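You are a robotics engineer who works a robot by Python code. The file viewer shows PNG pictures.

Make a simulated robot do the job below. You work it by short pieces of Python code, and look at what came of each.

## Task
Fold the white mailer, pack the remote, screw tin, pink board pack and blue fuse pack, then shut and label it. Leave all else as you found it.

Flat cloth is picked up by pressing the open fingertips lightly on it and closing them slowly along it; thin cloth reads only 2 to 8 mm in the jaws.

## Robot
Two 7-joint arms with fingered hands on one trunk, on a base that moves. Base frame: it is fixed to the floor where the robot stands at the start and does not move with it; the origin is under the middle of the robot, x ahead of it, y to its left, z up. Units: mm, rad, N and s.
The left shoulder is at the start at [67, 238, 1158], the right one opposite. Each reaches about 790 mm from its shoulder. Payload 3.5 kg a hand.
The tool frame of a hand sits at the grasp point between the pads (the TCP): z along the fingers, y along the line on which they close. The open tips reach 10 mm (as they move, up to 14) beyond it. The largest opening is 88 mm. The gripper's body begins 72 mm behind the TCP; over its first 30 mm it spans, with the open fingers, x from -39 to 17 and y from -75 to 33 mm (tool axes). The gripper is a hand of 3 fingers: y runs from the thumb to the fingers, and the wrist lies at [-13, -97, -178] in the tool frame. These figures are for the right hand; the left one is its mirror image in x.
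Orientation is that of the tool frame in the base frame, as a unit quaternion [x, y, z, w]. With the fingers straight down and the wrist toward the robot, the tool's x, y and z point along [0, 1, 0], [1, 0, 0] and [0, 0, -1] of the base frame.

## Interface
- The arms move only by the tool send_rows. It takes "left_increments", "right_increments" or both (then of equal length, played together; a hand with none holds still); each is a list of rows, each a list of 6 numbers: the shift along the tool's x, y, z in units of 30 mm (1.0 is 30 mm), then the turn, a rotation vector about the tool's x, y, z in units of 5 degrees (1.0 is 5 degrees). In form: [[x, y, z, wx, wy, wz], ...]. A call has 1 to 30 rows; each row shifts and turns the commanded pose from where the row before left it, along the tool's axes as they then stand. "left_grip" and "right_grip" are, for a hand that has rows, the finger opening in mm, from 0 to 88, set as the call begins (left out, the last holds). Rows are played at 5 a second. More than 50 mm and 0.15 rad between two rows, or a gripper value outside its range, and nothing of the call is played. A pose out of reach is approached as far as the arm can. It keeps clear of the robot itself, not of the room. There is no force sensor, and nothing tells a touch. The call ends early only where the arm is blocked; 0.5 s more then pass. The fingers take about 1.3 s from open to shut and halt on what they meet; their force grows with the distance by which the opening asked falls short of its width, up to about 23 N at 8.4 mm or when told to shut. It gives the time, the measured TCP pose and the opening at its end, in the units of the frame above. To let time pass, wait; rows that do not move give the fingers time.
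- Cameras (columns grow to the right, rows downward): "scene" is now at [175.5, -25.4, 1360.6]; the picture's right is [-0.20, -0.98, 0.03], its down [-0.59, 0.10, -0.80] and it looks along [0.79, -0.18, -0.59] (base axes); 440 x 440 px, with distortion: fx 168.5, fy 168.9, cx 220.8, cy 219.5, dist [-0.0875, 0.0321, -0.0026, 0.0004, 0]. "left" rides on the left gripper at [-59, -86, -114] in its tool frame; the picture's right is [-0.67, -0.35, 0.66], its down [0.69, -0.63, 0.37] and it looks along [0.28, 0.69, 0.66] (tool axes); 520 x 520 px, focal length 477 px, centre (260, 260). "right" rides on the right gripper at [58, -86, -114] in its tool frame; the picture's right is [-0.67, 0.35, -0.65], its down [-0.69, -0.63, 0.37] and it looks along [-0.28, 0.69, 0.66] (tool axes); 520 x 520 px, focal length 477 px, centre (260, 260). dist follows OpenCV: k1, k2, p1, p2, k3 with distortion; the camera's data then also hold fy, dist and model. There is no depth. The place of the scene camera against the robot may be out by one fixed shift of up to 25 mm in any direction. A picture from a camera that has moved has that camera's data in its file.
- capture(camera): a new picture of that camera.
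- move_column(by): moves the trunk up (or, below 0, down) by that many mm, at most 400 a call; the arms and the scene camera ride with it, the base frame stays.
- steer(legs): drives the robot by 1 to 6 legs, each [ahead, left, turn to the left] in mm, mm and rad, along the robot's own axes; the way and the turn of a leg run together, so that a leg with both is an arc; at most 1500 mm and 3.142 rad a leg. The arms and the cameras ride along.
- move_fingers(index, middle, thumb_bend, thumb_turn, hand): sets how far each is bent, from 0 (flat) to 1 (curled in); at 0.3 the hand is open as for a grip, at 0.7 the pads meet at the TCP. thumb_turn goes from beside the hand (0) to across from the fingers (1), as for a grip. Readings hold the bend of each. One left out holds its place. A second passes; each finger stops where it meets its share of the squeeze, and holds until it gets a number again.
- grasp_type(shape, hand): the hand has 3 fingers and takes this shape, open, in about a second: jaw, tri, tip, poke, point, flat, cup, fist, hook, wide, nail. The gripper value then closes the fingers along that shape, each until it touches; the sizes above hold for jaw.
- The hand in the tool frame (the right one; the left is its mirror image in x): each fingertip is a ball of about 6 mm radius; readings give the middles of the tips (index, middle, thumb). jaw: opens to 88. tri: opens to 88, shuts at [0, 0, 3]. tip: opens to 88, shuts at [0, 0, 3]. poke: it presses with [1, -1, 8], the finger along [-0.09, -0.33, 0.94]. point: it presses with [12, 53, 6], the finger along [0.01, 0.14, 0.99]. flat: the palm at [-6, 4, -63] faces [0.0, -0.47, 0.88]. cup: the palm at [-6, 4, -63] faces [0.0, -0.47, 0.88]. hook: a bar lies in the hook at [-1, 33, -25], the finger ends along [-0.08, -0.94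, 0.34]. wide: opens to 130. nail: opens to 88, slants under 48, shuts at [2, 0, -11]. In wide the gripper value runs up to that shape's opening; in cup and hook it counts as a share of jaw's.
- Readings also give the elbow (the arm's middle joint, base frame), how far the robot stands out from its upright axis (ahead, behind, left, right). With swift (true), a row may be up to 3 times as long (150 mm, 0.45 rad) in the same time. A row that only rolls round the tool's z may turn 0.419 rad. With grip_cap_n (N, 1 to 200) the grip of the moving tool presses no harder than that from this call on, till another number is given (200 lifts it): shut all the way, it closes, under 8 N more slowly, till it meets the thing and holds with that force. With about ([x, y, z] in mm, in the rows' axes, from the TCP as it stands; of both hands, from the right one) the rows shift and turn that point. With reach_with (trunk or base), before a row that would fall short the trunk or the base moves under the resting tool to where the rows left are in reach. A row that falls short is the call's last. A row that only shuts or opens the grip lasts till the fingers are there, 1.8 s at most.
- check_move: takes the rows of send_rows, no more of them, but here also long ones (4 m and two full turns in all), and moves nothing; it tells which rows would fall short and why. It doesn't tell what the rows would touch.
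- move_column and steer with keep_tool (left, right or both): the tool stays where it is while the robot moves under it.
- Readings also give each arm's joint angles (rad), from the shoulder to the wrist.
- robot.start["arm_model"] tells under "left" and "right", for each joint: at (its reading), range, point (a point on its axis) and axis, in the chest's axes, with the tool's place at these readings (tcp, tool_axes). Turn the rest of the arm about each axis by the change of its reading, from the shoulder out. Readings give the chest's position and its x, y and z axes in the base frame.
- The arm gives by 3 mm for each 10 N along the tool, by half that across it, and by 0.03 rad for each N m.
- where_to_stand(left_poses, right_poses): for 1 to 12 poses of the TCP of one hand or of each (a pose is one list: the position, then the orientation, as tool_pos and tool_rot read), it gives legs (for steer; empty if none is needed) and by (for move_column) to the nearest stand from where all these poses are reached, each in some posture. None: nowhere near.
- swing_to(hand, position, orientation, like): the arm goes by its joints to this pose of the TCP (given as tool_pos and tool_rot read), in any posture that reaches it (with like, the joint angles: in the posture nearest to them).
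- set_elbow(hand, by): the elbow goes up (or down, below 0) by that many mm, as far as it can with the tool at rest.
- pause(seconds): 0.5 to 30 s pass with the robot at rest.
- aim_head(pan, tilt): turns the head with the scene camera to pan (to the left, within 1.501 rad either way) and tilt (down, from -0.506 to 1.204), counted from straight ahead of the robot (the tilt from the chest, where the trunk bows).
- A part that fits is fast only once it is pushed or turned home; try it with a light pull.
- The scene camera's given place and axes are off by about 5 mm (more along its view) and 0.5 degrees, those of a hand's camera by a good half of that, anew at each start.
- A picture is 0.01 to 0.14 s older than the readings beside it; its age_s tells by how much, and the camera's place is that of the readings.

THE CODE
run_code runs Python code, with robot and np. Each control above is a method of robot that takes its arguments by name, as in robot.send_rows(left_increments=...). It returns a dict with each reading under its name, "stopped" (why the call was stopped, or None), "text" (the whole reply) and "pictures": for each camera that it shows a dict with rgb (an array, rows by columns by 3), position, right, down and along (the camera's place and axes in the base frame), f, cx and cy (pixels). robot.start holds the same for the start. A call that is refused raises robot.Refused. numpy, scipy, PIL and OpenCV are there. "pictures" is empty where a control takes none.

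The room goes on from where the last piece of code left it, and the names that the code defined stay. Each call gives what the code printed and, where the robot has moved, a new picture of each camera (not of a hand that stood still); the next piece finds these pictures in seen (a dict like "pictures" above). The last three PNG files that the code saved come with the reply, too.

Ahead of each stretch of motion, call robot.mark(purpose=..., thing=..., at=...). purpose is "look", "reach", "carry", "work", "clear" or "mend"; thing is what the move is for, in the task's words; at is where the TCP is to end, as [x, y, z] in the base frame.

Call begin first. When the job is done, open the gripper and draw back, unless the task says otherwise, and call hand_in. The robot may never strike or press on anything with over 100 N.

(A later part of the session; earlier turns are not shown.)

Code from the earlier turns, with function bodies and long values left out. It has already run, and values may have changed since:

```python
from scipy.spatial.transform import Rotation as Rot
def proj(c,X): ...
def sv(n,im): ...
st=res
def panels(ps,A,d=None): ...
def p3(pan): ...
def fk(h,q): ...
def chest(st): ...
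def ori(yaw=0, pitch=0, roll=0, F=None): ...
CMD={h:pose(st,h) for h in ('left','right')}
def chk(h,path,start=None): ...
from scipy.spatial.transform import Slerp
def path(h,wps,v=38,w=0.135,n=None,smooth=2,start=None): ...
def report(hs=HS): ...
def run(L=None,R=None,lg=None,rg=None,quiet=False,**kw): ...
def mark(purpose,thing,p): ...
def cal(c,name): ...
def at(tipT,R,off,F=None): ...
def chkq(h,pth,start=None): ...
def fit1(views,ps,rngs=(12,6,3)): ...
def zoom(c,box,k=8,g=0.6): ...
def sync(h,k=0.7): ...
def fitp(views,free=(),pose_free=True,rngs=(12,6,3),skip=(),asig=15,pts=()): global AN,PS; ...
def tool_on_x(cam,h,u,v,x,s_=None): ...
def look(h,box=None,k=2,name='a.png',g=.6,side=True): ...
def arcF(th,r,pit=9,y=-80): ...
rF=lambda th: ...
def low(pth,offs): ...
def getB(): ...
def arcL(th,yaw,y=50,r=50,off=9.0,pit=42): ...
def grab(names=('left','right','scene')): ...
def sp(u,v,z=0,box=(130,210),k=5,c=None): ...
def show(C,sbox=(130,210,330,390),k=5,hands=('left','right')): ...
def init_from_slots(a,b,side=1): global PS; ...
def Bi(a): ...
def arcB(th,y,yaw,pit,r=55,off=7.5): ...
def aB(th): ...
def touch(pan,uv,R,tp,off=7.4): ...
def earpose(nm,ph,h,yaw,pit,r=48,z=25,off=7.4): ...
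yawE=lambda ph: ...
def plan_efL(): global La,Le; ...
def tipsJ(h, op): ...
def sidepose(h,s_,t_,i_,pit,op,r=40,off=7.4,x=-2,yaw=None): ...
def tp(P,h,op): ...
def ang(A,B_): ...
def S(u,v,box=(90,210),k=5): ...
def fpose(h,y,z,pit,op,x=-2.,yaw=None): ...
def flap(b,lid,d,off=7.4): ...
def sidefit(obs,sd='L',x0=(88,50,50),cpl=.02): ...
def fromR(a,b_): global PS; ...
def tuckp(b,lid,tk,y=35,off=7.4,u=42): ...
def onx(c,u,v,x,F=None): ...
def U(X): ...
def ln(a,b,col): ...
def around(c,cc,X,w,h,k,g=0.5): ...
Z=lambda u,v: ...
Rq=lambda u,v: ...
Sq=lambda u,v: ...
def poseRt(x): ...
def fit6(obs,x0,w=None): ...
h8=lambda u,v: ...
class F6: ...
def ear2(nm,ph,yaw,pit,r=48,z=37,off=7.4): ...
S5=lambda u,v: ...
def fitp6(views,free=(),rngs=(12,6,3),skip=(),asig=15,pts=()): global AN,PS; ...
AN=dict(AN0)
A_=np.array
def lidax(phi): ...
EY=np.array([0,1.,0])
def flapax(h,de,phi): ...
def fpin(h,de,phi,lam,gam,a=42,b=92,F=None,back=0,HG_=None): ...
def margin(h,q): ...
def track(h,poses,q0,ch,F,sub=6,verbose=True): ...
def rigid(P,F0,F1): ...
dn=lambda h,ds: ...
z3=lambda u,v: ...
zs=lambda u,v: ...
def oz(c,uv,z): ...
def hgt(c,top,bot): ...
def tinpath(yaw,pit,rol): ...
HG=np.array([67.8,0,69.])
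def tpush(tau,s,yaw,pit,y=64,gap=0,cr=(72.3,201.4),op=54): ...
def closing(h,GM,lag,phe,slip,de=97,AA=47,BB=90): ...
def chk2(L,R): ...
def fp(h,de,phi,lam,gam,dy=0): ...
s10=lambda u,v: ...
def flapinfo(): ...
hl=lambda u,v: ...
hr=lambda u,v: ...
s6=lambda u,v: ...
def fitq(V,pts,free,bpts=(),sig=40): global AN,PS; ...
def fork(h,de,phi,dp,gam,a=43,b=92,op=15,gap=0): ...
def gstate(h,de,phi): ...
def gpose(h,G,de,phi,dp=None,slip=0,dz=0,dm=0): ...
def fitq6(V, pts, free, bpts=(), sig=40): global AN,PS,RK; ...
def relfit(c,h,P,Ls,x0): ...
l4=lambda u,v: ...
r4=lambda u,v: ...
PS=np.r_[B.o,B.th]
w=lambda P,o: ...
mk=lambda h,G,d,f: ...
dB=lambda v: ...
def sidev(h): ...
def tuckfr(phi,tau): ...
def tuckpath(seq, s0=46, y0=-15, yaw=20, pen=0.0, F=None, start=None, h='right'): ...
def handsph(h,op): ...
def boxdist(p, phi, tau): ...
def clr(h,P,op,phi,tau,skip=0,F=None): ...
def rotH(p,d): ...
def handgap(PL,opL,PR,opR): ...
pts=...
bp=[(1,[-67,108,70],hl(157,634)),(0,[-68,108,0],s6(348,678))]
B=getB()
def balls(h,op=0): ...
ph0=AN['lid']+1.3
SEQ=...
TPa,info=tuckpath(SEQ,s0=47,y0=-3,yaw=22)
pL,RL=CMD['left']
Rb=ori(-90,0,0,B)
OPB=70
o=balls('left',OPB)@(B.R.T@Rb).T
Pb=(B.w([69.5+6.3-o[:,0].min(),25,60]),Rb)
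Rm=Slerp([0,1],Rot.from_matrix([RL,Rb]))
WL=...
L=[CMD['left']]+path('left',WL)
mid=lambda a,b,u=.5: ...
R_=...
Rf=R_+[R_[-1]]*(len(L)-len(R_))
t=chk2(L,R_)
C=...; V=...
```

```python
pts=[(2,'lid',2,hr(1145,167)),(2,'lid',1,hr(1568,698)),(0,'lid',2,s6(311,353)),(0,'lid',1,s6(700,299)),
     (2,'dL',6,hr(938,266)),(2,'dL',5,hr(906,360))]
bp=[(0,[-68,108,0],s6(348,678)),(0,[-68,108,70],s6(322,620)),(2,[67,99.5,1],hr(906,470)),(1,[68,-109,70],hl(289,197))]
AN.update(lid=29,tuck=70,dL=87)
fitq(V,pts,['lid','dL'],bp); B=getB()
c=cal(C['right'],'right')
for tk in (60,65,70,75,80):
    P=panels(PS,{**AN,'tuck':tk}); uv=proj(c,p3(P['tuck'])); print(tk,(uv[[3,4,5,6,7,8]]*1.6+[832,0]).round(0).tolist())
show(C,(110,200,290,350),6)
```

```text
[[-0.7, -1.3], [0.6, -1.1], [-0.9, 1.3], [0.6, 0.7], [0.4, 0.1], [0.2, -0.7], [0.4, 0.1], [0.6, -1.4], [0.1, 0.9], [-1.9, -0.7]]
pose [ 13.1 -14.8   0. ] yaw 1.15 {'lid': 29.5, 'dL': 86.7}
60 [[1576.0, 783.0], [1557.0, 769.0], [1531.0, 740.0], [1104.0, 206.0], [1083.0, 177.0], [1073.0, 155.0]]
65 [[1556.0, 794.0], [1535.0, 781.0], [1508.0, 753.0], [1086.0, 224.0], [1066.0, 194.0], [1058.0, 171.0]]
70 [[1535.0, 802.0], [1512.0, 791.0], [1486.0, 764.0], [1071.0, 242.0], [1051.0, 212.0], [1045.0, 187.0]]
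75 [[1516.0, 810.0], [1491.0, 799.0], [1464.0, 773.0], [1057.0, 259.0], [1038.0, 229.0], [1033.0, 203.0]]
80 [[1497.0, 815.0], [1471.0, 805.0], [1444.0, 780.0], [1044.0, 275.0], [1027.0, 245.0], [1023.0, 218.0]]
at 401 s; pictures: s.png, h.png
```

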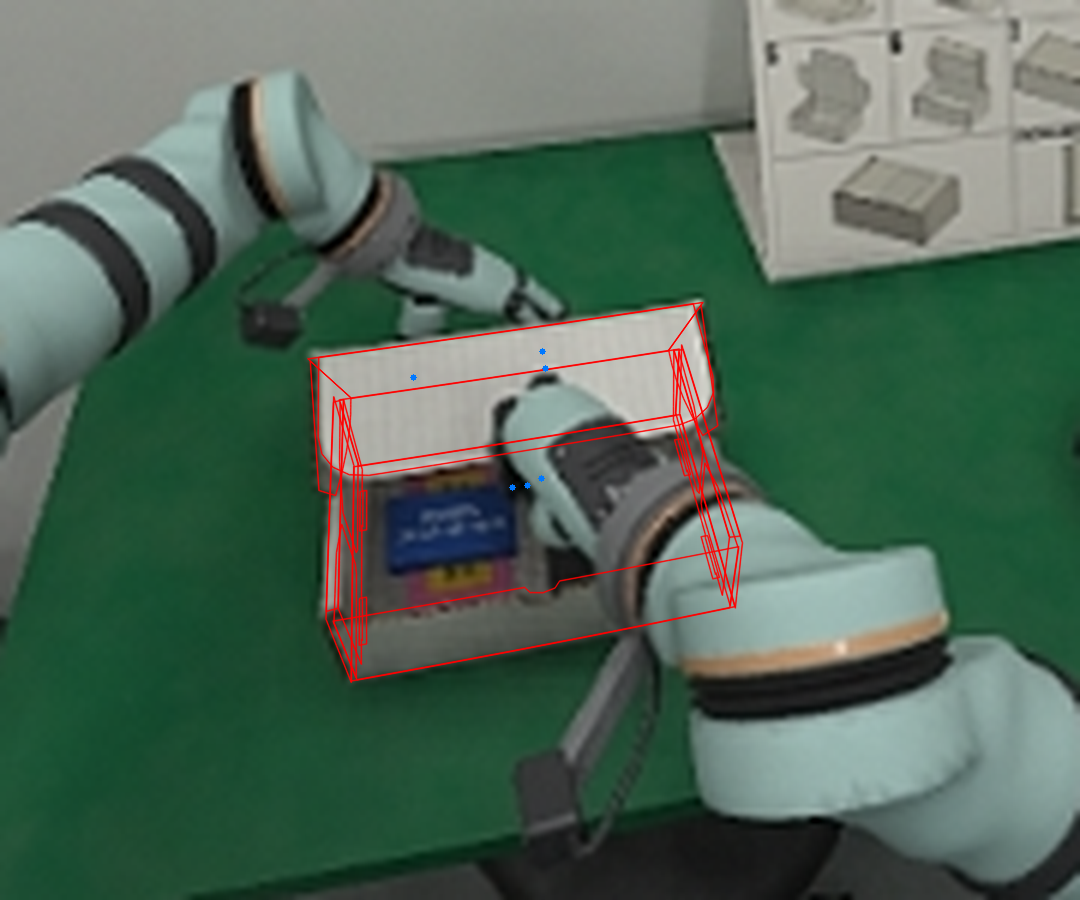

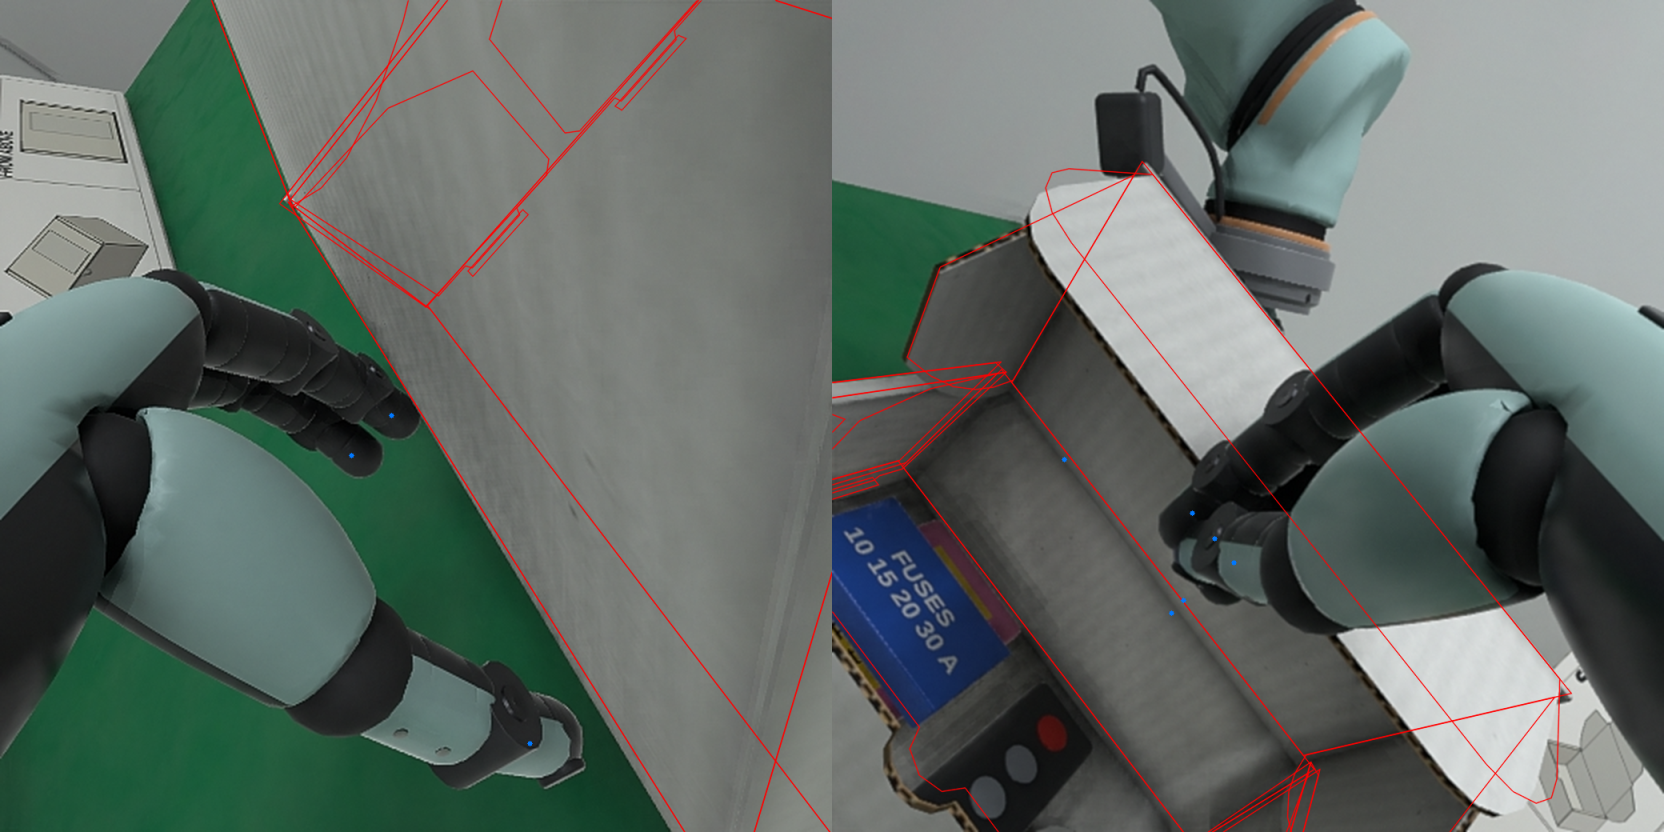

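```python
AN['tuck']=77
def lidpath(phis,b0=102,y0=38,R=None,pen=0.,h='left',F=None,info=False):
    F=F or B; bl=balls(h); out=[]; prev=None; b=b0
    Rl=F.R.T@R; o=bl@Rl.T
    for i,ph1 in enumerate(phis):
        for ph in ([ph1] if i==0 else np.linspace(phis[i-1],ph1,7)[1:]):
            eb,en=lidax(ph); no=-en; k=np.argmin(o@no)
            if prev is not None: b=b+prev[0][k]-(o@eb)[k]-6*np.radians(ph-prev[1])
            prev=(o@eb,ph); p=HG+b*eb+(7.25-pen-(o@no)[k])*no+y0*EY
        out.append((F.w(p),R))
        if info: print(ph1,int(k),round(b+(o@eb)[k],1),p.round(1))
    return out
PH=[30.8,33,37,41,44,47,50,53,56,59,62,65,68,74,80,85,88,90]
LP=lidpath(PH,b0=106,y0=38,R=Rb,info=True)
print(B.l(CMD['left'][0]),B.l(CMD['right'][0]))
SEQ=[(44,62,27),(47,72,31),(50,84,37),(53,96,43),(56,106,49),(59,110,52),(62,109,54),(65,107,55),(68,104,55)]
TPa,info=tuckpath(SEQ,s0=45,y0=-3,yaw=22)
for i in info: print([float(x) if not isinstance(x,list) else x for x in i])
print([float(clr('left',P,0,ph,62,3)[0]) for P,ph in zip(LP,PH)])
print([handgap(a,0,b,0) for a,b in zip(LP[4:],TPa)])
e=lidax(31)[1]
La=path('left',[(LP[0][0]-dB(e)*14+dB([10,0,-16]),Rb),(LP[0][0]-dB(e)*2,Rb)])
pR,RR=CMD['right']
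L=La+LP[1:5]
R_=[CMD['right']]*(len(La)-1)+[(B.w([-82,-3,168]),RR),(B.w([-83,-3,186]),RR),(B.w([-78,-3,187]),RR),(B.w([-72,-3,178]),RR),(TPa[0][0]+dB([-1.5,0,6]),RR)]
print([B.l(p).round(0).tolist() for p,_ in L]); print([float(clr('left',P,max(0,70-13*i),31,77)[0]) for i,P in enumerate(La)])
phs=[31]*len(La)+PH[1:5]
print([float(clr('right',P,0,ph,62)[0]) for P,ph in zip(R_,phs)])
print(chk2(L,R_))
print(chk2(L+LP[5:13],R_+TPa[1:]))
```

```text
30.8 0 106.0 [ 25.7  38.  167.3]
33 0 105.7 [ 22.3  38.  165.2]
37 0 105.3 [ 16.2  38.  161.1]
41 0 104.9 [ 10.4  38.  156.5]
44 0 104.6 [  6.3  38.  152.9]
47 0 104.3 [  2.5  38.  149. ]
50 0 104.0 [ -1.2  38.  145. ]
53 0 103.6 [ -4.6  38.  140.8]
56 0 103.3 [ -7.8  38.  136.4]
59 0 103.0 [-10.8  38.  131.9]
62 0 102.7 [-13.5  38.  127.2]
65 0 102.4 [-16.   38.  122.4]
68 0 102.1 [-18.1  38.  117.6]
74 0 101.4 [-21.7  38.  107.5]
80 0 100.8 [-24.2  38.   97.2]
85 0 100.3 [-25.5  38.   88.6]
88 0 100.0 [-25.9  38.   83.3]
90 0 99.8 [-26.   38.   79.8]
[86.6 22.8 60. ] [-73.1  -0.9 159.1]
[44.0, 62.0, 27.0, 1.0, 45.0, 41.2, [-70.4, -3.0, 162.1], [-70.0, -3.0, 161.0]]
[47.0, 72.0, 31.0, 1.0, 43.4, 40.3, [-72.5, -3.0, 148.2], [-72.0, -3.0, 147.0]]
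[50.0, 84.0, 37.0, 1.0, 41.6, 39.4, [-71.9, -3.0, 133.9], [-71.0, -3.0, 133.0]]
[53.0, 96.0, 43.0, 1.0, 39.7, 38.4, [-69.0, -3.0, 121.1], [-68.0, -3.0, 120.0]]
[56.0, 106.0, 49.0, 1.0, 38.0, 37.7, [-65.7, -3.0, 110.8], [-65.0, -3.0, 110.0]]
[59.0, 110.0, 52.0, 1.0, 37.1, 37.3, [-65.2, -3.0, 103.2], [-64.0, -3.0, 102.0]]
[62.0, 109.0, 54.0, 1.0, 37.0, 37.3, [-67.4, -3.0, 96.6], [-66.0, -3.0, 96.0]]
[65.0, 107.0, 55.0, 1.0, 37.0, 37.3, [-69.9, -3.0, 90.1], [-69.0, -3.0, 89.0]]
[68.0, 104.0, 55.0, 1.0, 37.0, 37.3, [-72.7, -3.0, 83.8], [-72.0, -3.0, 83.0]]
[9.6, 10.4, 11.7, 13.0, 13.8, 14.7, 15.5, 16.2, 16.9, 17.6, 18.1, 18.7, 19.1, 19.9, 20.4, 20.6, 20.6, 18.9]
[52, 54, 55, 53, 50, 48, 48, 49, 50]
[[80.0, 26.0, 78.0], [68.0, 30.0, 108.0], [55.0, 35.0, 137.0], [36.0, 37.0, 160.0], [27.0, 38.0, 168.0], [22.0, 38.0, 165.0], [16.0, 38.0, 161.0], [10.0, 38.0, 157.0], [6.0, 38.0, 153.0]]
[-1.5, 5.5, 9.7, 5.6, 2.5]
[-5.1, -5.1, -5.1, -5.1, 7.5, 6.6, 11.8, 9.8, 5.7]
every row is in reach
left fingertips at the last pose, as now bent (base frame): [[793.0, 258.0, 949.0], [806.0, 254.0, 949.0], [823.0, 336.0, 949.0]]
right fingertips at the last pose, as now bent (base frame): [[728.0, 288.0, 969.0], [727.0, 275.0, 968.0], [725.0, 282.0, 970.0]]
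every row is in reach
left fingertips at the last pose, as now bent (base frame): [[769.0, 265.0, 913.0], [783.0, 261.0, 913.0], [799.0, 343.0, 913.0]]
right fingertips at the last pose, as now bent (base frame): [[727.0, 288.0, 888.0], [727.0, 275.0, 885.0], [724.0, 282.0, 886.0]]
at 401 s; pictures: scene
```

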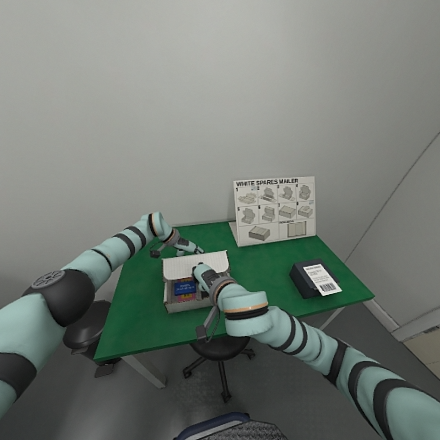

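```python
La=path('left',[(B.w([86,26,92]),Rb),(LP[0][0]-dB(e)*14+dB([10,0,-16]),Rb),(LP[0][0]-dB(e)*2,Rb)])
L=La+LP[1:5]
R_=[CMD['right']]*(len(La)-1)+[(B.w([-82,-3,168]),RR),(B.w([-84,-3,186]),RR),(B.w([-78,-3,188]),RR),(B.w([-72,-3,181]),RR),(TPa[0][0]+dB([-.5,0,8]),RR)]
print([B.l(p).round(0).tolist() for p,_ in L]); print([float(clr('left',P,max(0,70-13*i),31,77)[0]) for i,P in enumerate(La)])
t=chk2(L,R_); print(t.split('\n')[0])
if t.startswith('every'):
    mark('mend','white mailer lid',L[-1][0])
    r=run(L,R_,lg=0)
    C=grab(); V=[(C['scene'],'scene'),(C['left'],'left'),(C['right'],'right')]
    AN.update(lid=42.7,tuck=62,dL=88,dR=88)
    show(C,(110,200,290,350),6)
```

```text
[[84.0, 25.0, 79.0], [75.0, 29.0, 110.0], [59.0, 34.0, 138.0], [37.0, 37.0, 160.0], [27.0, 38.0, 168.0], [22.0, 38.0, 165.0], [16.0, 38.0, 161.0], [10.0, 38.0, 157.0], [6.0, 38.0, 153.0]]
[3.2, 12.5, 13.3, 6.4, 2.5]
every row is in reach
t 403.4
left T [ 18.1  20.7 152.1] err [-0.6 -2.6 -0.8] [ 0.1  0.1 -0.3] open 13.9 wide [0.64, 0.66, 0.61, 1.0] 
   tips [[-5.6, 12.6, 3.9], [9.0, 9.3, 3.2], [-0.4, -18.0, 3.4]] -> [[12.3, 8.2, 148.2], [27.0, 11.3, 148.9], [17.9, 38.7, 148.7]] 
   q [1.47, 0.74, -1.21, 1.41, -1.57, 1.22, 2.07] elbow [-159.2  335.4  343.6]
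right T [-59.  -17.9 170.1] err [-1.3  1.3  0. ] [ 0.1  0.2 -0. ] open 0.0 wide [0.7, 0.72, 0.7, 1.0] 
   tips [[5.9, 3.1, 3.6], [-7.4, 0.7, 2.8], [-0.2, 0.6, 1.5]] -> [[-57.1, -10.8, 168.3], [-54.6, -24.1, 167.9], [-57.8, -17.6, 169.0]] 
   q [0.62, 0.32, -0.65, 2.31, 0.54, -1.8, 1.19] elbow [-287.  -299.3  105.3]
at 404 s; pictures: scene, right, left, s.png, h.png
```

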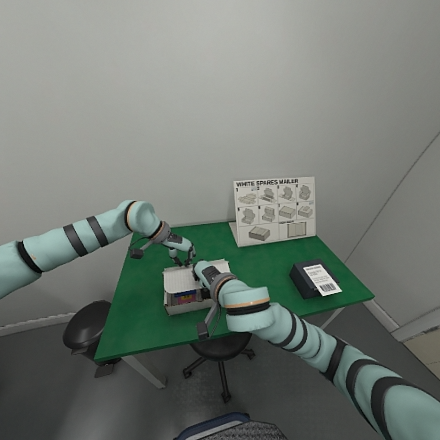

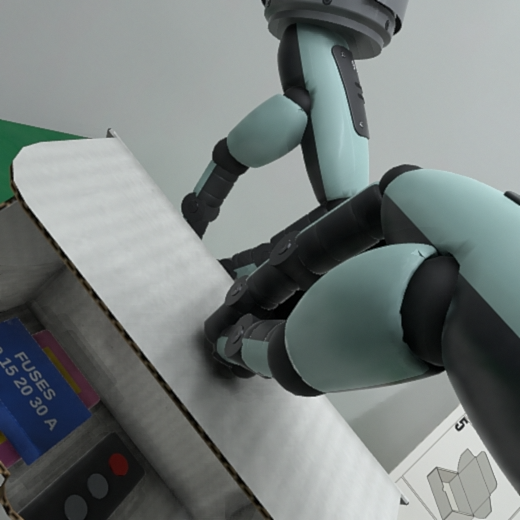

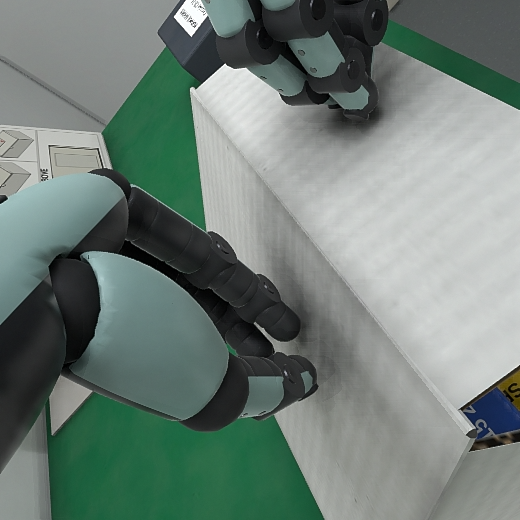

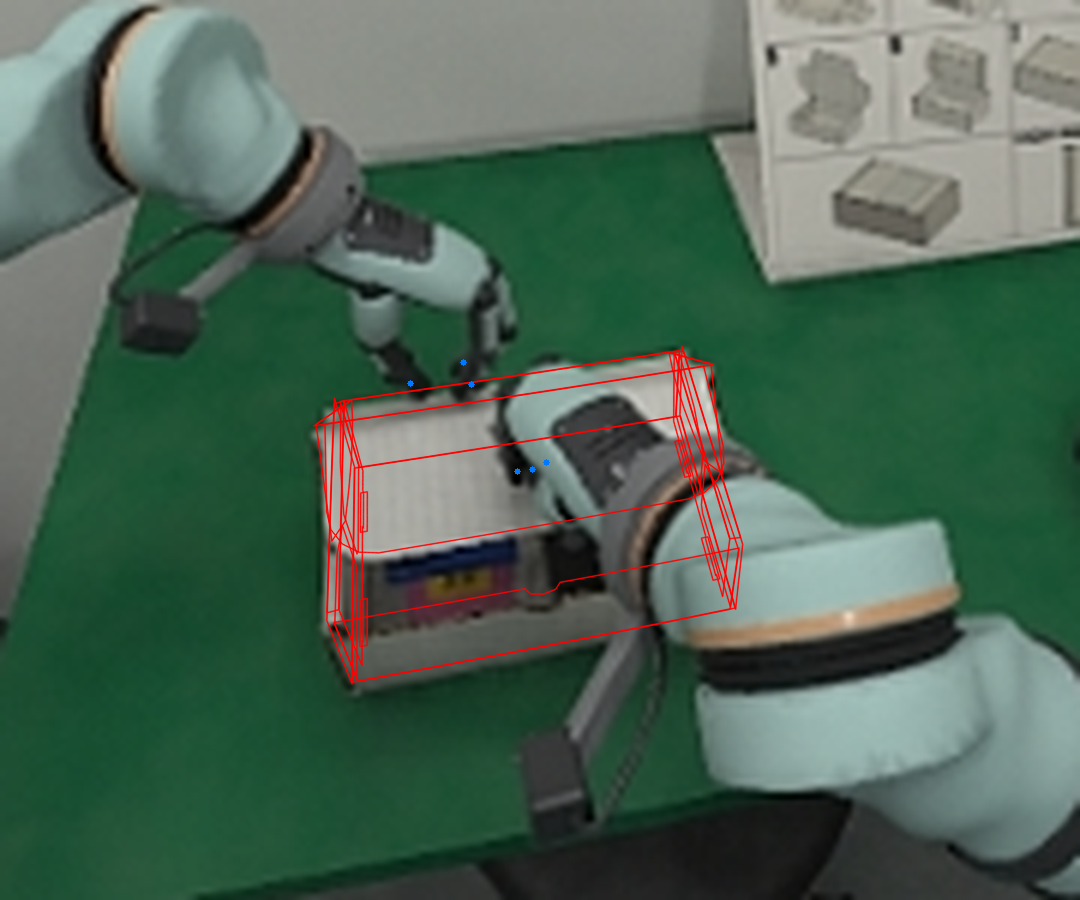

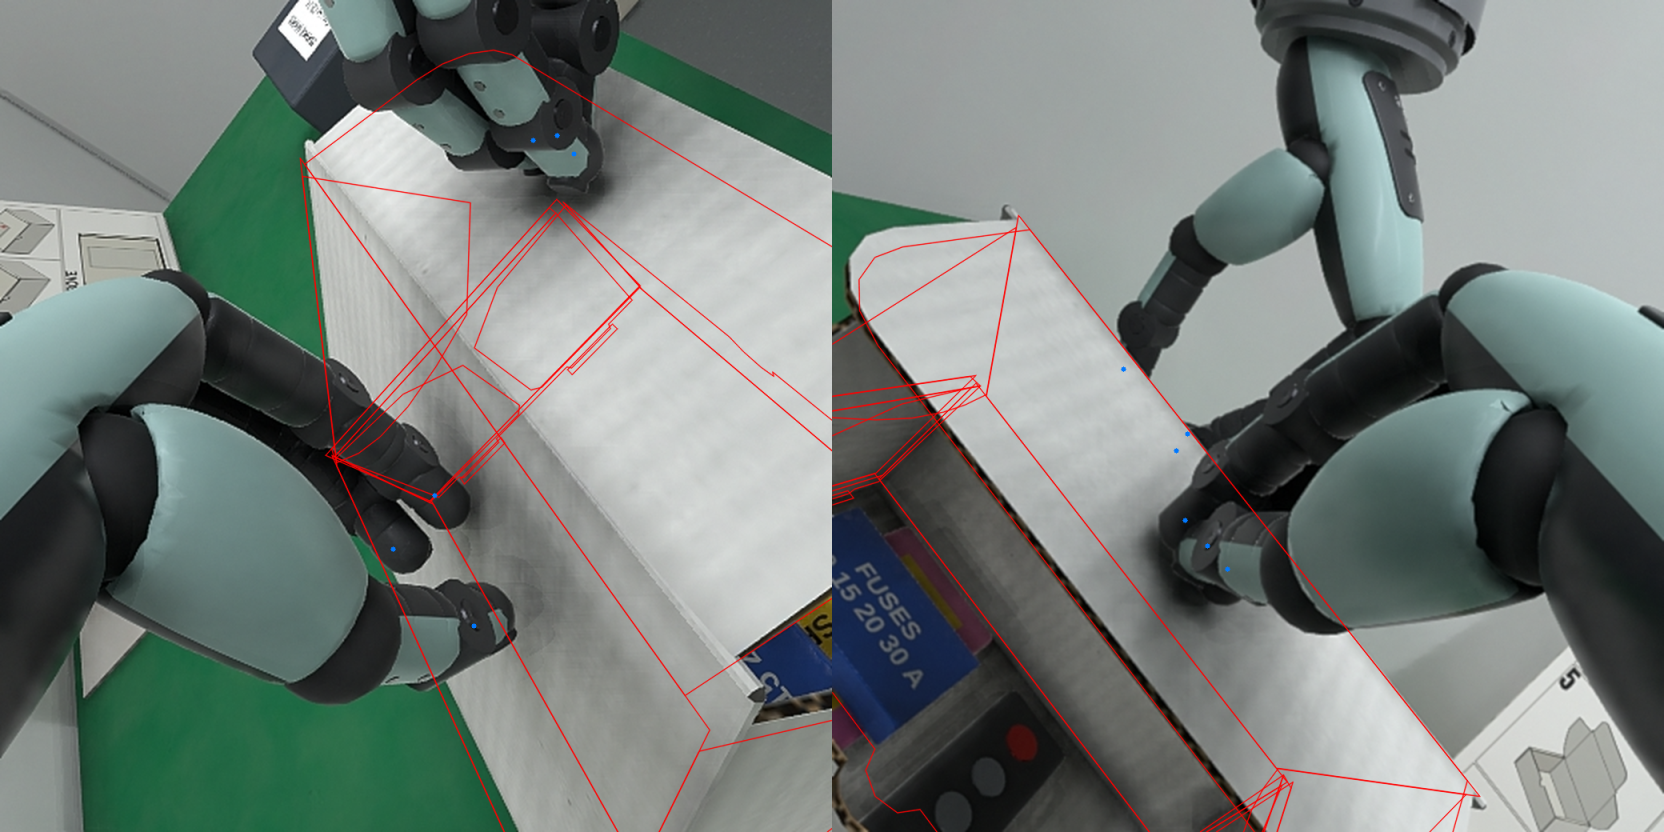

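```python
pts=[(1,'lid',1,hl(308,147)),(1,'lid',2,hl(757,694)),(2,'lid',2,hr(1009,213)),(2,'lid',1,hr(1481,803)),(0,'lid',2,s6(315,431)),
     (2,'tuck',6,hr(858,305)),(2,'tuck',8,hr(850,258))]
bp=[(0,[-68,108,0],s6(353,692)),(0,[-68,108,70],s6(322,632)),(2,[67,99.5,1],hr(876,480))]
fitq(V,pts,['lid','tuck'],bp); B=getB()
show(C,(110,200,290,350),6)
sv('z.png',np.array(zoom(C['scene'],(150,255,250,325),10)))
report()
```

```text
[[0.1, -0.2], [-0.4, 0.6], [-1.3, -0.6], [-0.2, 0.5], [-0.7, 1.7], [3.0, 3.9], [-0.3, -0.5], [-0.6, 0.4], [0.9, -0.4], [-1.7, 1.7]]
pose [  7.  -14.2   0. ] yaw 1.97 {'lid': 42.6, 'tuck': 55.2}
left T [ 18.1  20.7 152.1] err [-0.6 -2.6 -0.8] [ 0.1  0.1 -0.3] open 13.9 wide [0.64, 0.66, 0.61, 1.0] 
   tips [[-5.6, 12.6, 3.9], [9.0, 9.3, 3.2], [-0.4, -18.0, 3.4]] -> [[12.3, 8.2, 148.2], [27.0, 11.3, 148.9], [17.9, 38.7, 148.7]] 
   q [1.47, 0.74, -1.21, 1.41, -1.57, 1.22, 2.07] elbow [-159.2  335.4  343.6]
right T [-59.  -17.9 170.1] err [-1.3  1.3  0. ] [ 0.1  0.2 -0. ] open 0.0 wide [0.7, 0.72, 0.7, 1.0] 
   tips [[5.9, 3.1, 3.6], [-7.4, 0.7, 2.8], [-0.2, 0.6, 1.5]] -> [[-57.1, -10.8, 168.3], [-54.6, -24.1, 167.9], [-57.8, -17.6, 169.0]] 
   q [0.62, 0.32, -0.65, 2.31, 0.54, -1.8, 1.19] elbow [-287.  -299.3  105.3]
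at 404 s; pictures: s.png, h.png, z.png
```

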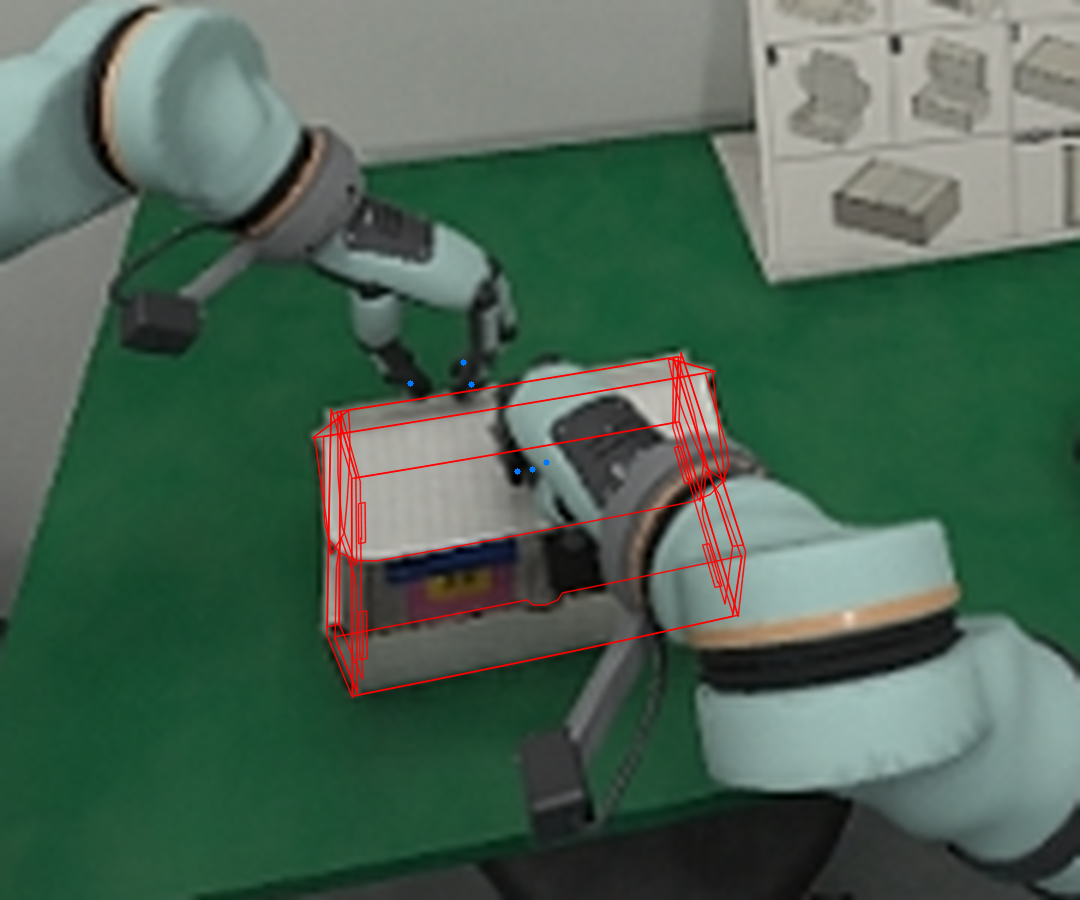

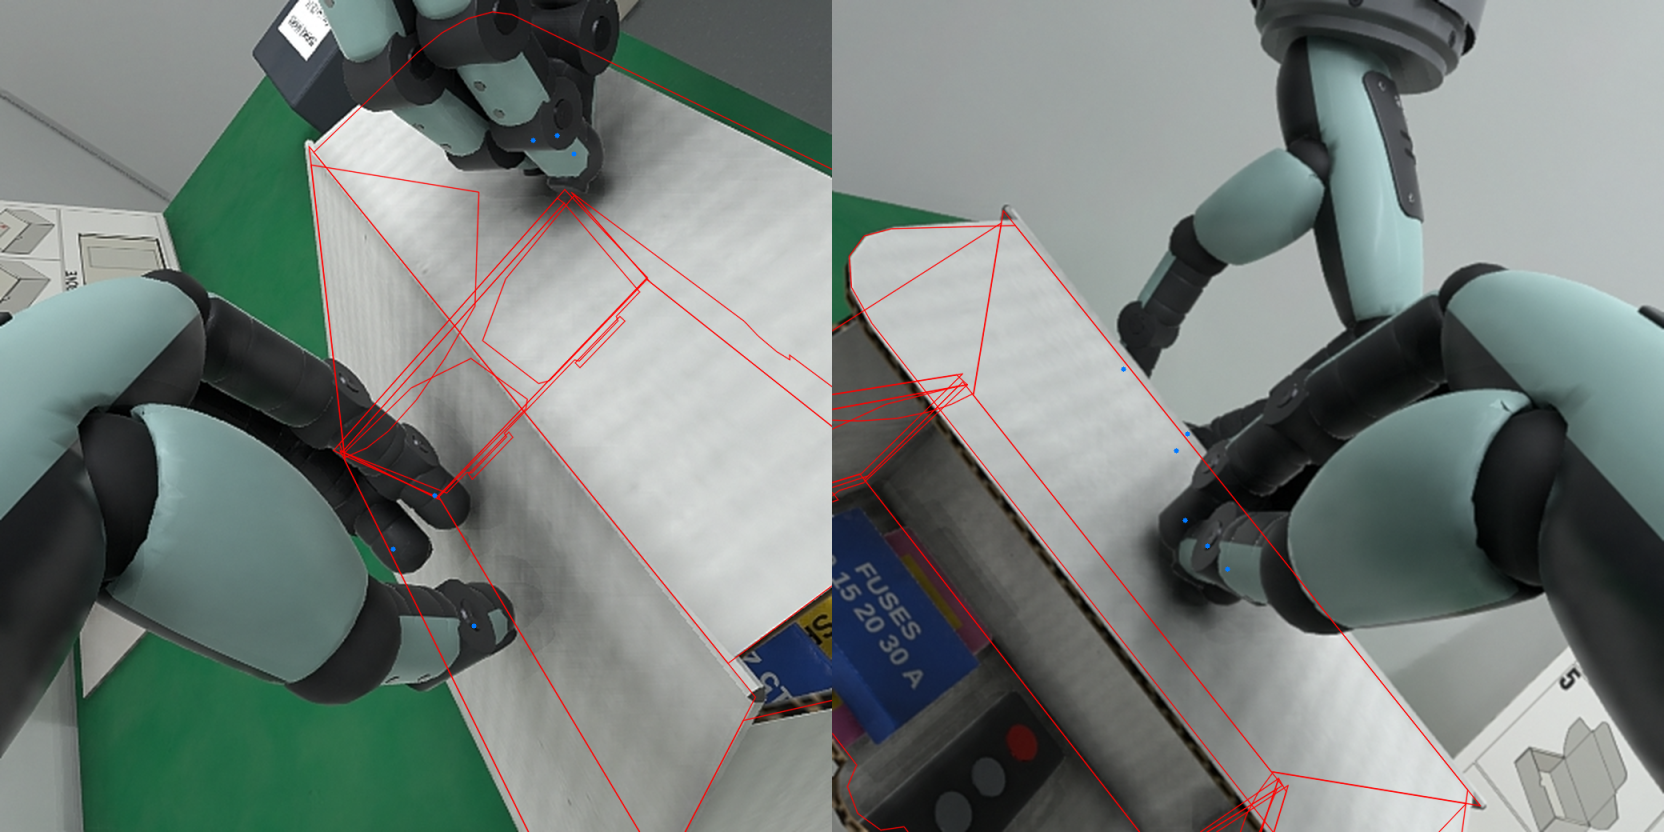

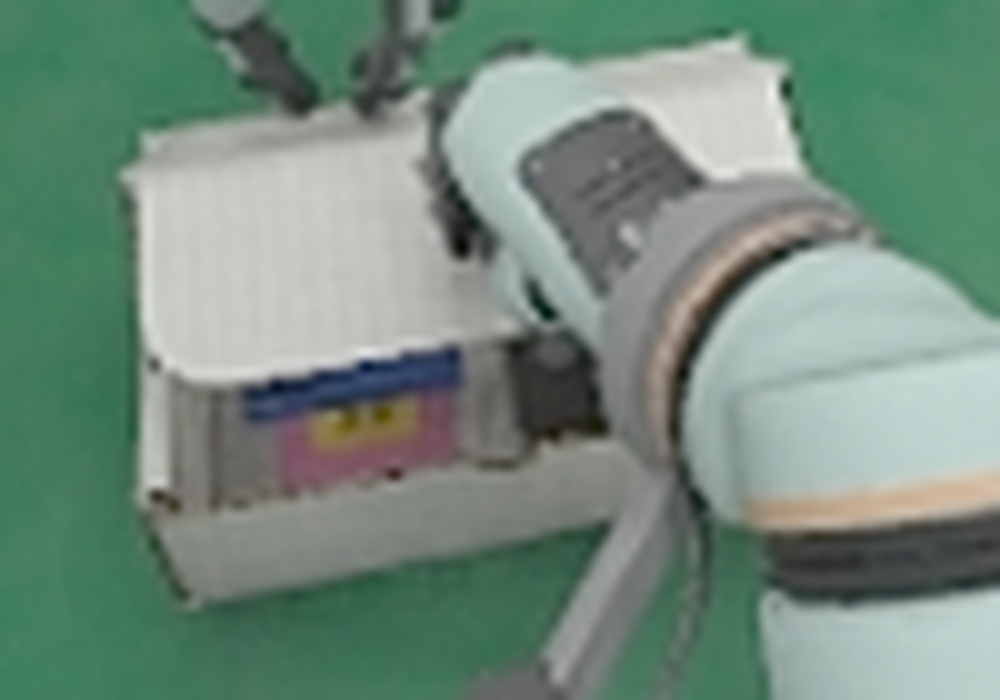

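```python
pL,RL=CMD['left']; pR,RR=CMD['right']
vL=B.l(pL)-HG; eb,en=lidax(44); print(B.l(pL),vL@eb,-vL@en,B.l(pR))
SEQ=[(44,55.5,27),(45,63,29),(47,73,32),(49,83,36),(51.5,93,41),(54,101,46),(57,108,50),(60,111,53),(63,110,54),(66,107,55)]
TPa,info=tuckpath(SEQ,s0=44,y0=0,yaw=20)
for i in info: print([float(x) if not isinstance(x,list) else x for x in i])
PH=[s[0] for s in SEQ]+[70,75,80,85,88,90]
LP=lidpath(PH,b0=vL@eb,y0=B.l(pL)[1],R=RL,info=True)
off=pL-LP[0][0]; print('off',B.R.T@off)
LP=[(p+off,R) for p,R in LP]
L=LP[:7]; R_=TPa[:7]
t=chk2(L,R_); print(t.split('\n')[0])
if t.startswith('every') and np.linalg.norm(off)<5:
    mark('work','white mailer tuck flap',R_[-1][0])
    r=run(L,R_)
    C=grab(); V=[(C['scene'],'scene'),(C['left'],'left'),(C['right'],'right')]
    AN.update(lid=55.7,tuck=108,dL=89,dR=89)
    show(C,(110,200,290,350),6)
```

```text
[ 12.9  37.1 152.9] 98.44306734276644 18.795702925950884 [-64.9  -2.8 170.1]
[44.0, 55.5, 27.0, 1.0, 44.0, 40.1, [-69.3, 0.0, 167.0], [-69.0, 0.0, 166.0]]
[45.0, 63.0, 29.0, 1.0, 42.9, 39.4, [-70.0, 0.0, 159.5], [-69.0, 0.0, 158.0]]
[47.0, 73.0, 32.0, 1.0, 41.4, 38.5, [-70.5, 0.0, 148.4], [-70.0, 0.0, 147.0]]
[49.0, 83.0, 36.0, 1.0, 39.8, 37.6, [-69.6, 0.0, 138.0], [-69.0, 0.0, 137.0]]
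[51.5, 93.0, 41.0, 1.0, 38.3, 36.9, [-68.0, 0.0, 127.3], [-67.0, 0.0, 126.0]]
[54.0, 101.0, 46.0, 1.0, 37.0, 36.3, [-66.2, 0.0, 118.5], [-65.0, 0.0, 117.0]]
[57.0, 108.0, 50.0, 1.0, 35.7, 35.7, [-64.5, 0.0, 109.9], [-63.0, 0.0, 109.0]]
[60.0, 111.0, 53.0, 1.0, 35.0, 35.3, [-64.7, 0.0, 102.6], [-64.0, 0.0, 102.0]]
[63.0, 110.0, 54.0, 1.0, 34.8, 35.2, [-66.8, 0.0, 96.1], [-66.0, 0.0, 95.0]]
[66.0, 107.0, 55.0, 1.0, 34.9, 35.3, [-69.8, 0.0, 89.7], [-69.0, 0.0, 89.0]]
44 0 100.0 [  9.5  37.1 149.6]
45 0 99.9 [  8.3  37.1 148.4]
47 0 99.7 [  5.8  37.1 145.9]
49 0 99.5 [  3.5  37.1 143.4]
51.5 0 99.3 [  0.7  37.1 140.1]
54 0 99.0 [ -2.   37.1 136.7]
57 0 98.7 [ -5.   37.1 132.4]
60 0 98.4 [ -7.7  37.1 128.1]
63 0 98.0 [-10.2  37.1 123.6]
66 0 97.7 [-12.5  37.1 119. ]
70 0 97.3 [-15.1  37.1 112.7]
75 0 96.8 [-17.8  37.1 104.7]
80 0 96.3 [-19.7  37.1  96.5]
85 0 95.7 [-20.9  37.1  88.2]
88 0 95.4 [-21.3  37.1  83.2]
90 0 95.2 [-21.4  37.1  79.8]
off [3.4 0.  3.3]
every row is in reach
t 407.8
left T [  2.1  20.4 134.4] err [-2.  -2.4 -1.3] [ 0.2  0.1 -0.3] open 0.0 wide [0.72, 0.72, 0.73, 1.0] 
   tips [[-4.1, -1.9, 2.0], [5.9, 0.3, 1.8], [-0.3, 1.0, -0.1]] -> [[-2.0, 22.4, 132.4], [8.0, 20.1, 132.6], [1.8, 19.4, 134.5]] 
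   q [1.44, 0.75, -1.22, 1.48, -1.59, 1.17, 2.12] elbow [-162.4  344.3  331.8]
right T [-59.4 -15.4 110.8] err [-1.9  1.1  0.9] [ 0.1 -0.1  0.1] open 0.0 wide [0.7, 0.72, 0.7, 1.0] 
   tips [[5.9, 3.1, 3.6], [-7.7, -0.1, 2.8], [-0.2, 0.6, 1.5]] -> [[-57.2, -8.1, 110.9], [-54.5, -21.7, 108.9], [-57.9, -15.0, 110.3]] 
   q [0.4, 0.49, -0.9, 2.17, -0.43, -1.02, 1.39] elbow [-357.8 -359.4   88.9]
at 408 s; pictures: scene, right, left, s.png, h.png
```

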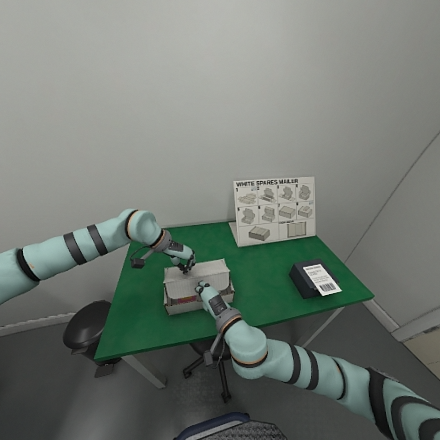

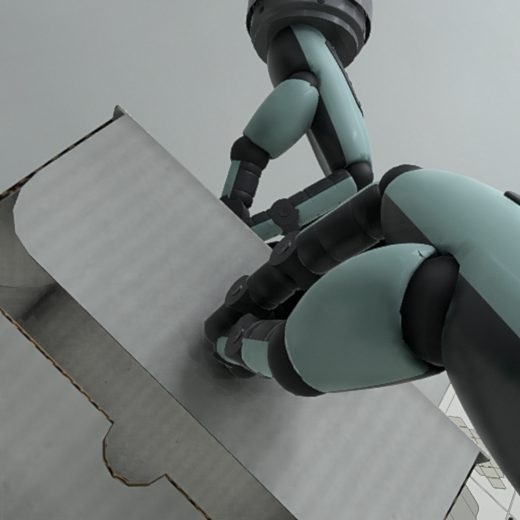

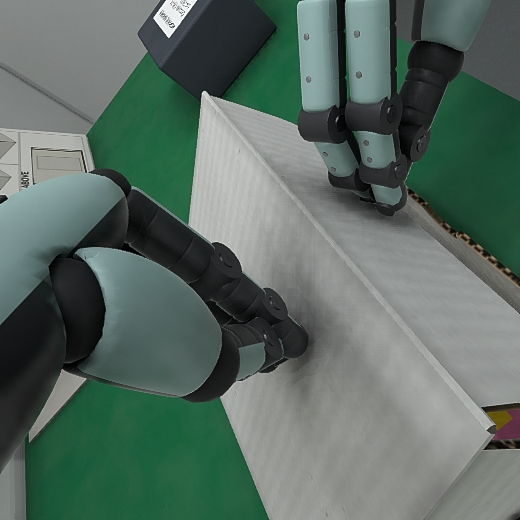

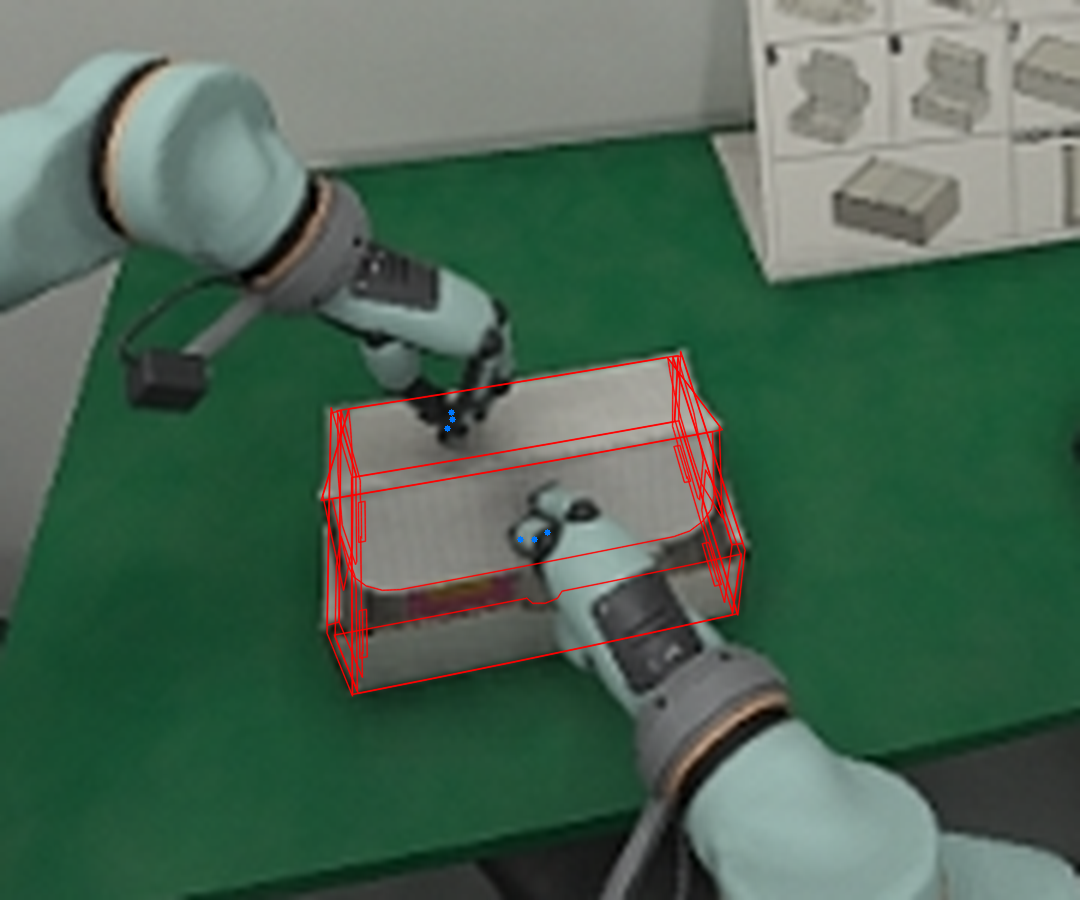

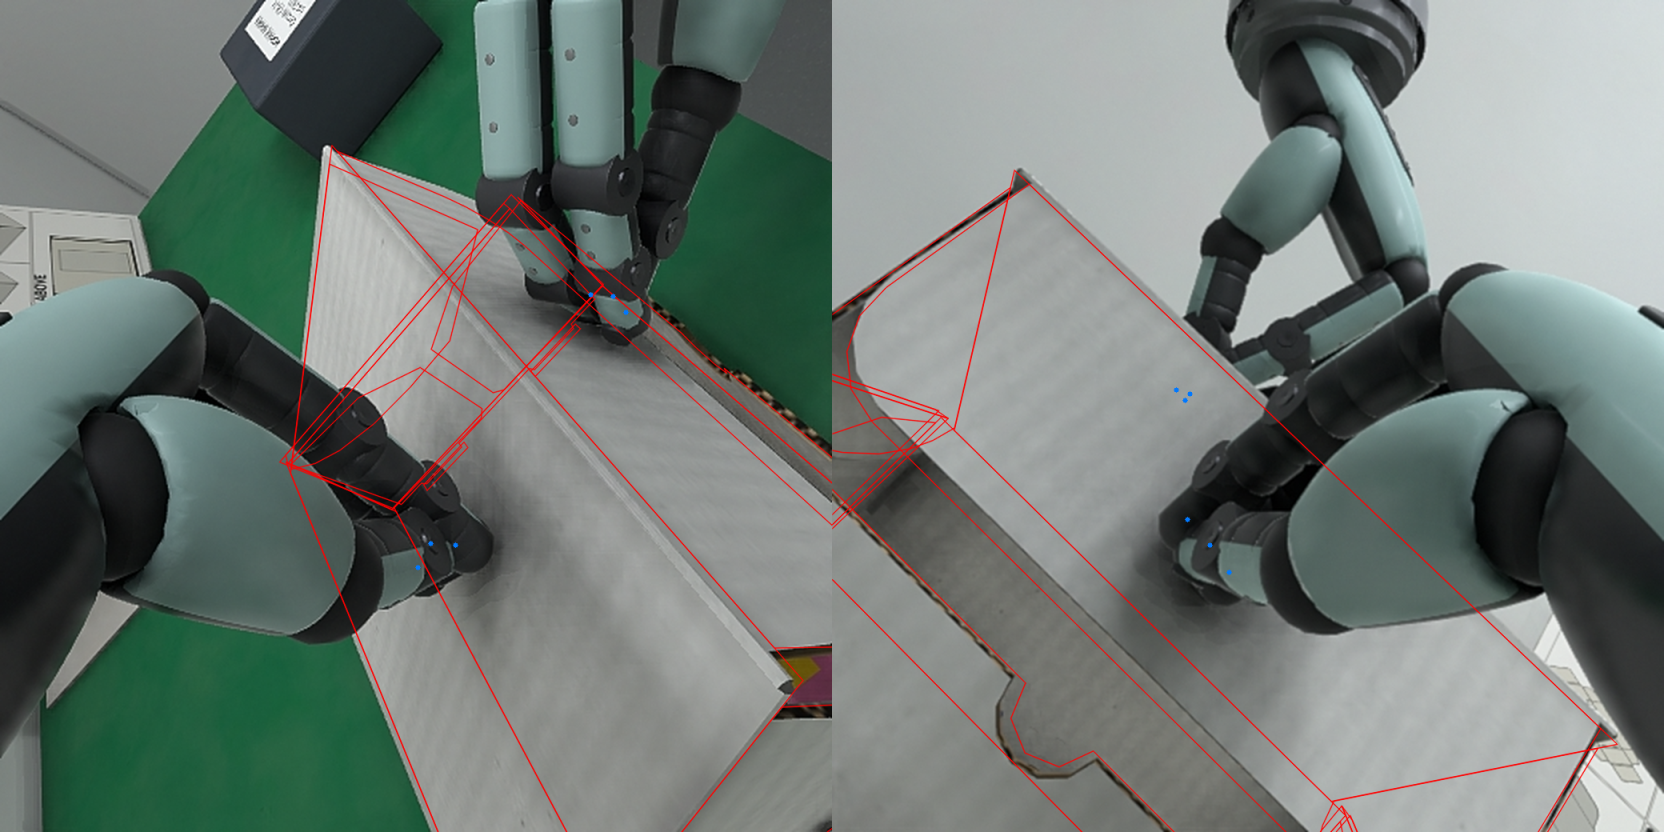

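```python
L=LP[7:10]; R_=TPa[7:10]
t=chk2(L,R_); print(t.split('\n')[0])
mark('work','white mailer tuck flap',R_[-1][0])
r=run(L,R_)
C=grab(); V=[(C['scene'],'scene'),(C['left'],'left'),(C['right'],'right')]
AN.update(lid=64.7,tuck=107)
show(C,(110,200,290,350),6)
```

```text
every row is in reach
t 411.2
left T [ -4.2  20.  119.7] err [-0.8 -2.6 -2.5] [ 0.2  0.1 -0.3] open 0.0 wide [0.72, 0.72, 0.73, 1.0] 
   tips [[-5.0, -1.9, 1.1], [5.9, 0.3, 1.8], [-0.3, 1.0, -0.1]] -> [[-9.1, 22.0, 118.6], [1.7, 19.6, 117.9], [-4.5, 19.0, 119.8]] 
   q [1.41, 0.75, -1.23, 1.5, -1.61, 1.14, 2.14] elbow [-163.5  348.2  324.5]
right T [-64.2 -15.5  90.5] err [-1.4  1.2  0.8] [-0.1 -0.1 -0. ] open 0.0 wide [0.7, 0.72, 0.7, 1.0] 
   tips [[5.9, 3.1, 3.6], [-7.7, -0.1, 2.8], [-0.2, 0.6, 1.5]] -> [[-62.0, -8.2, 91.0], [-59.2, -21.8, 88.8], [-62.6, -15.1, 90.1]] 
   q [0.32, 0.48, -0.92, 2.09, -0.72, -0.89, 1.53] elbow [-380.  -355.6   77.8]
at 412 s; pictures: scene, right, left, s.png, h.png
```

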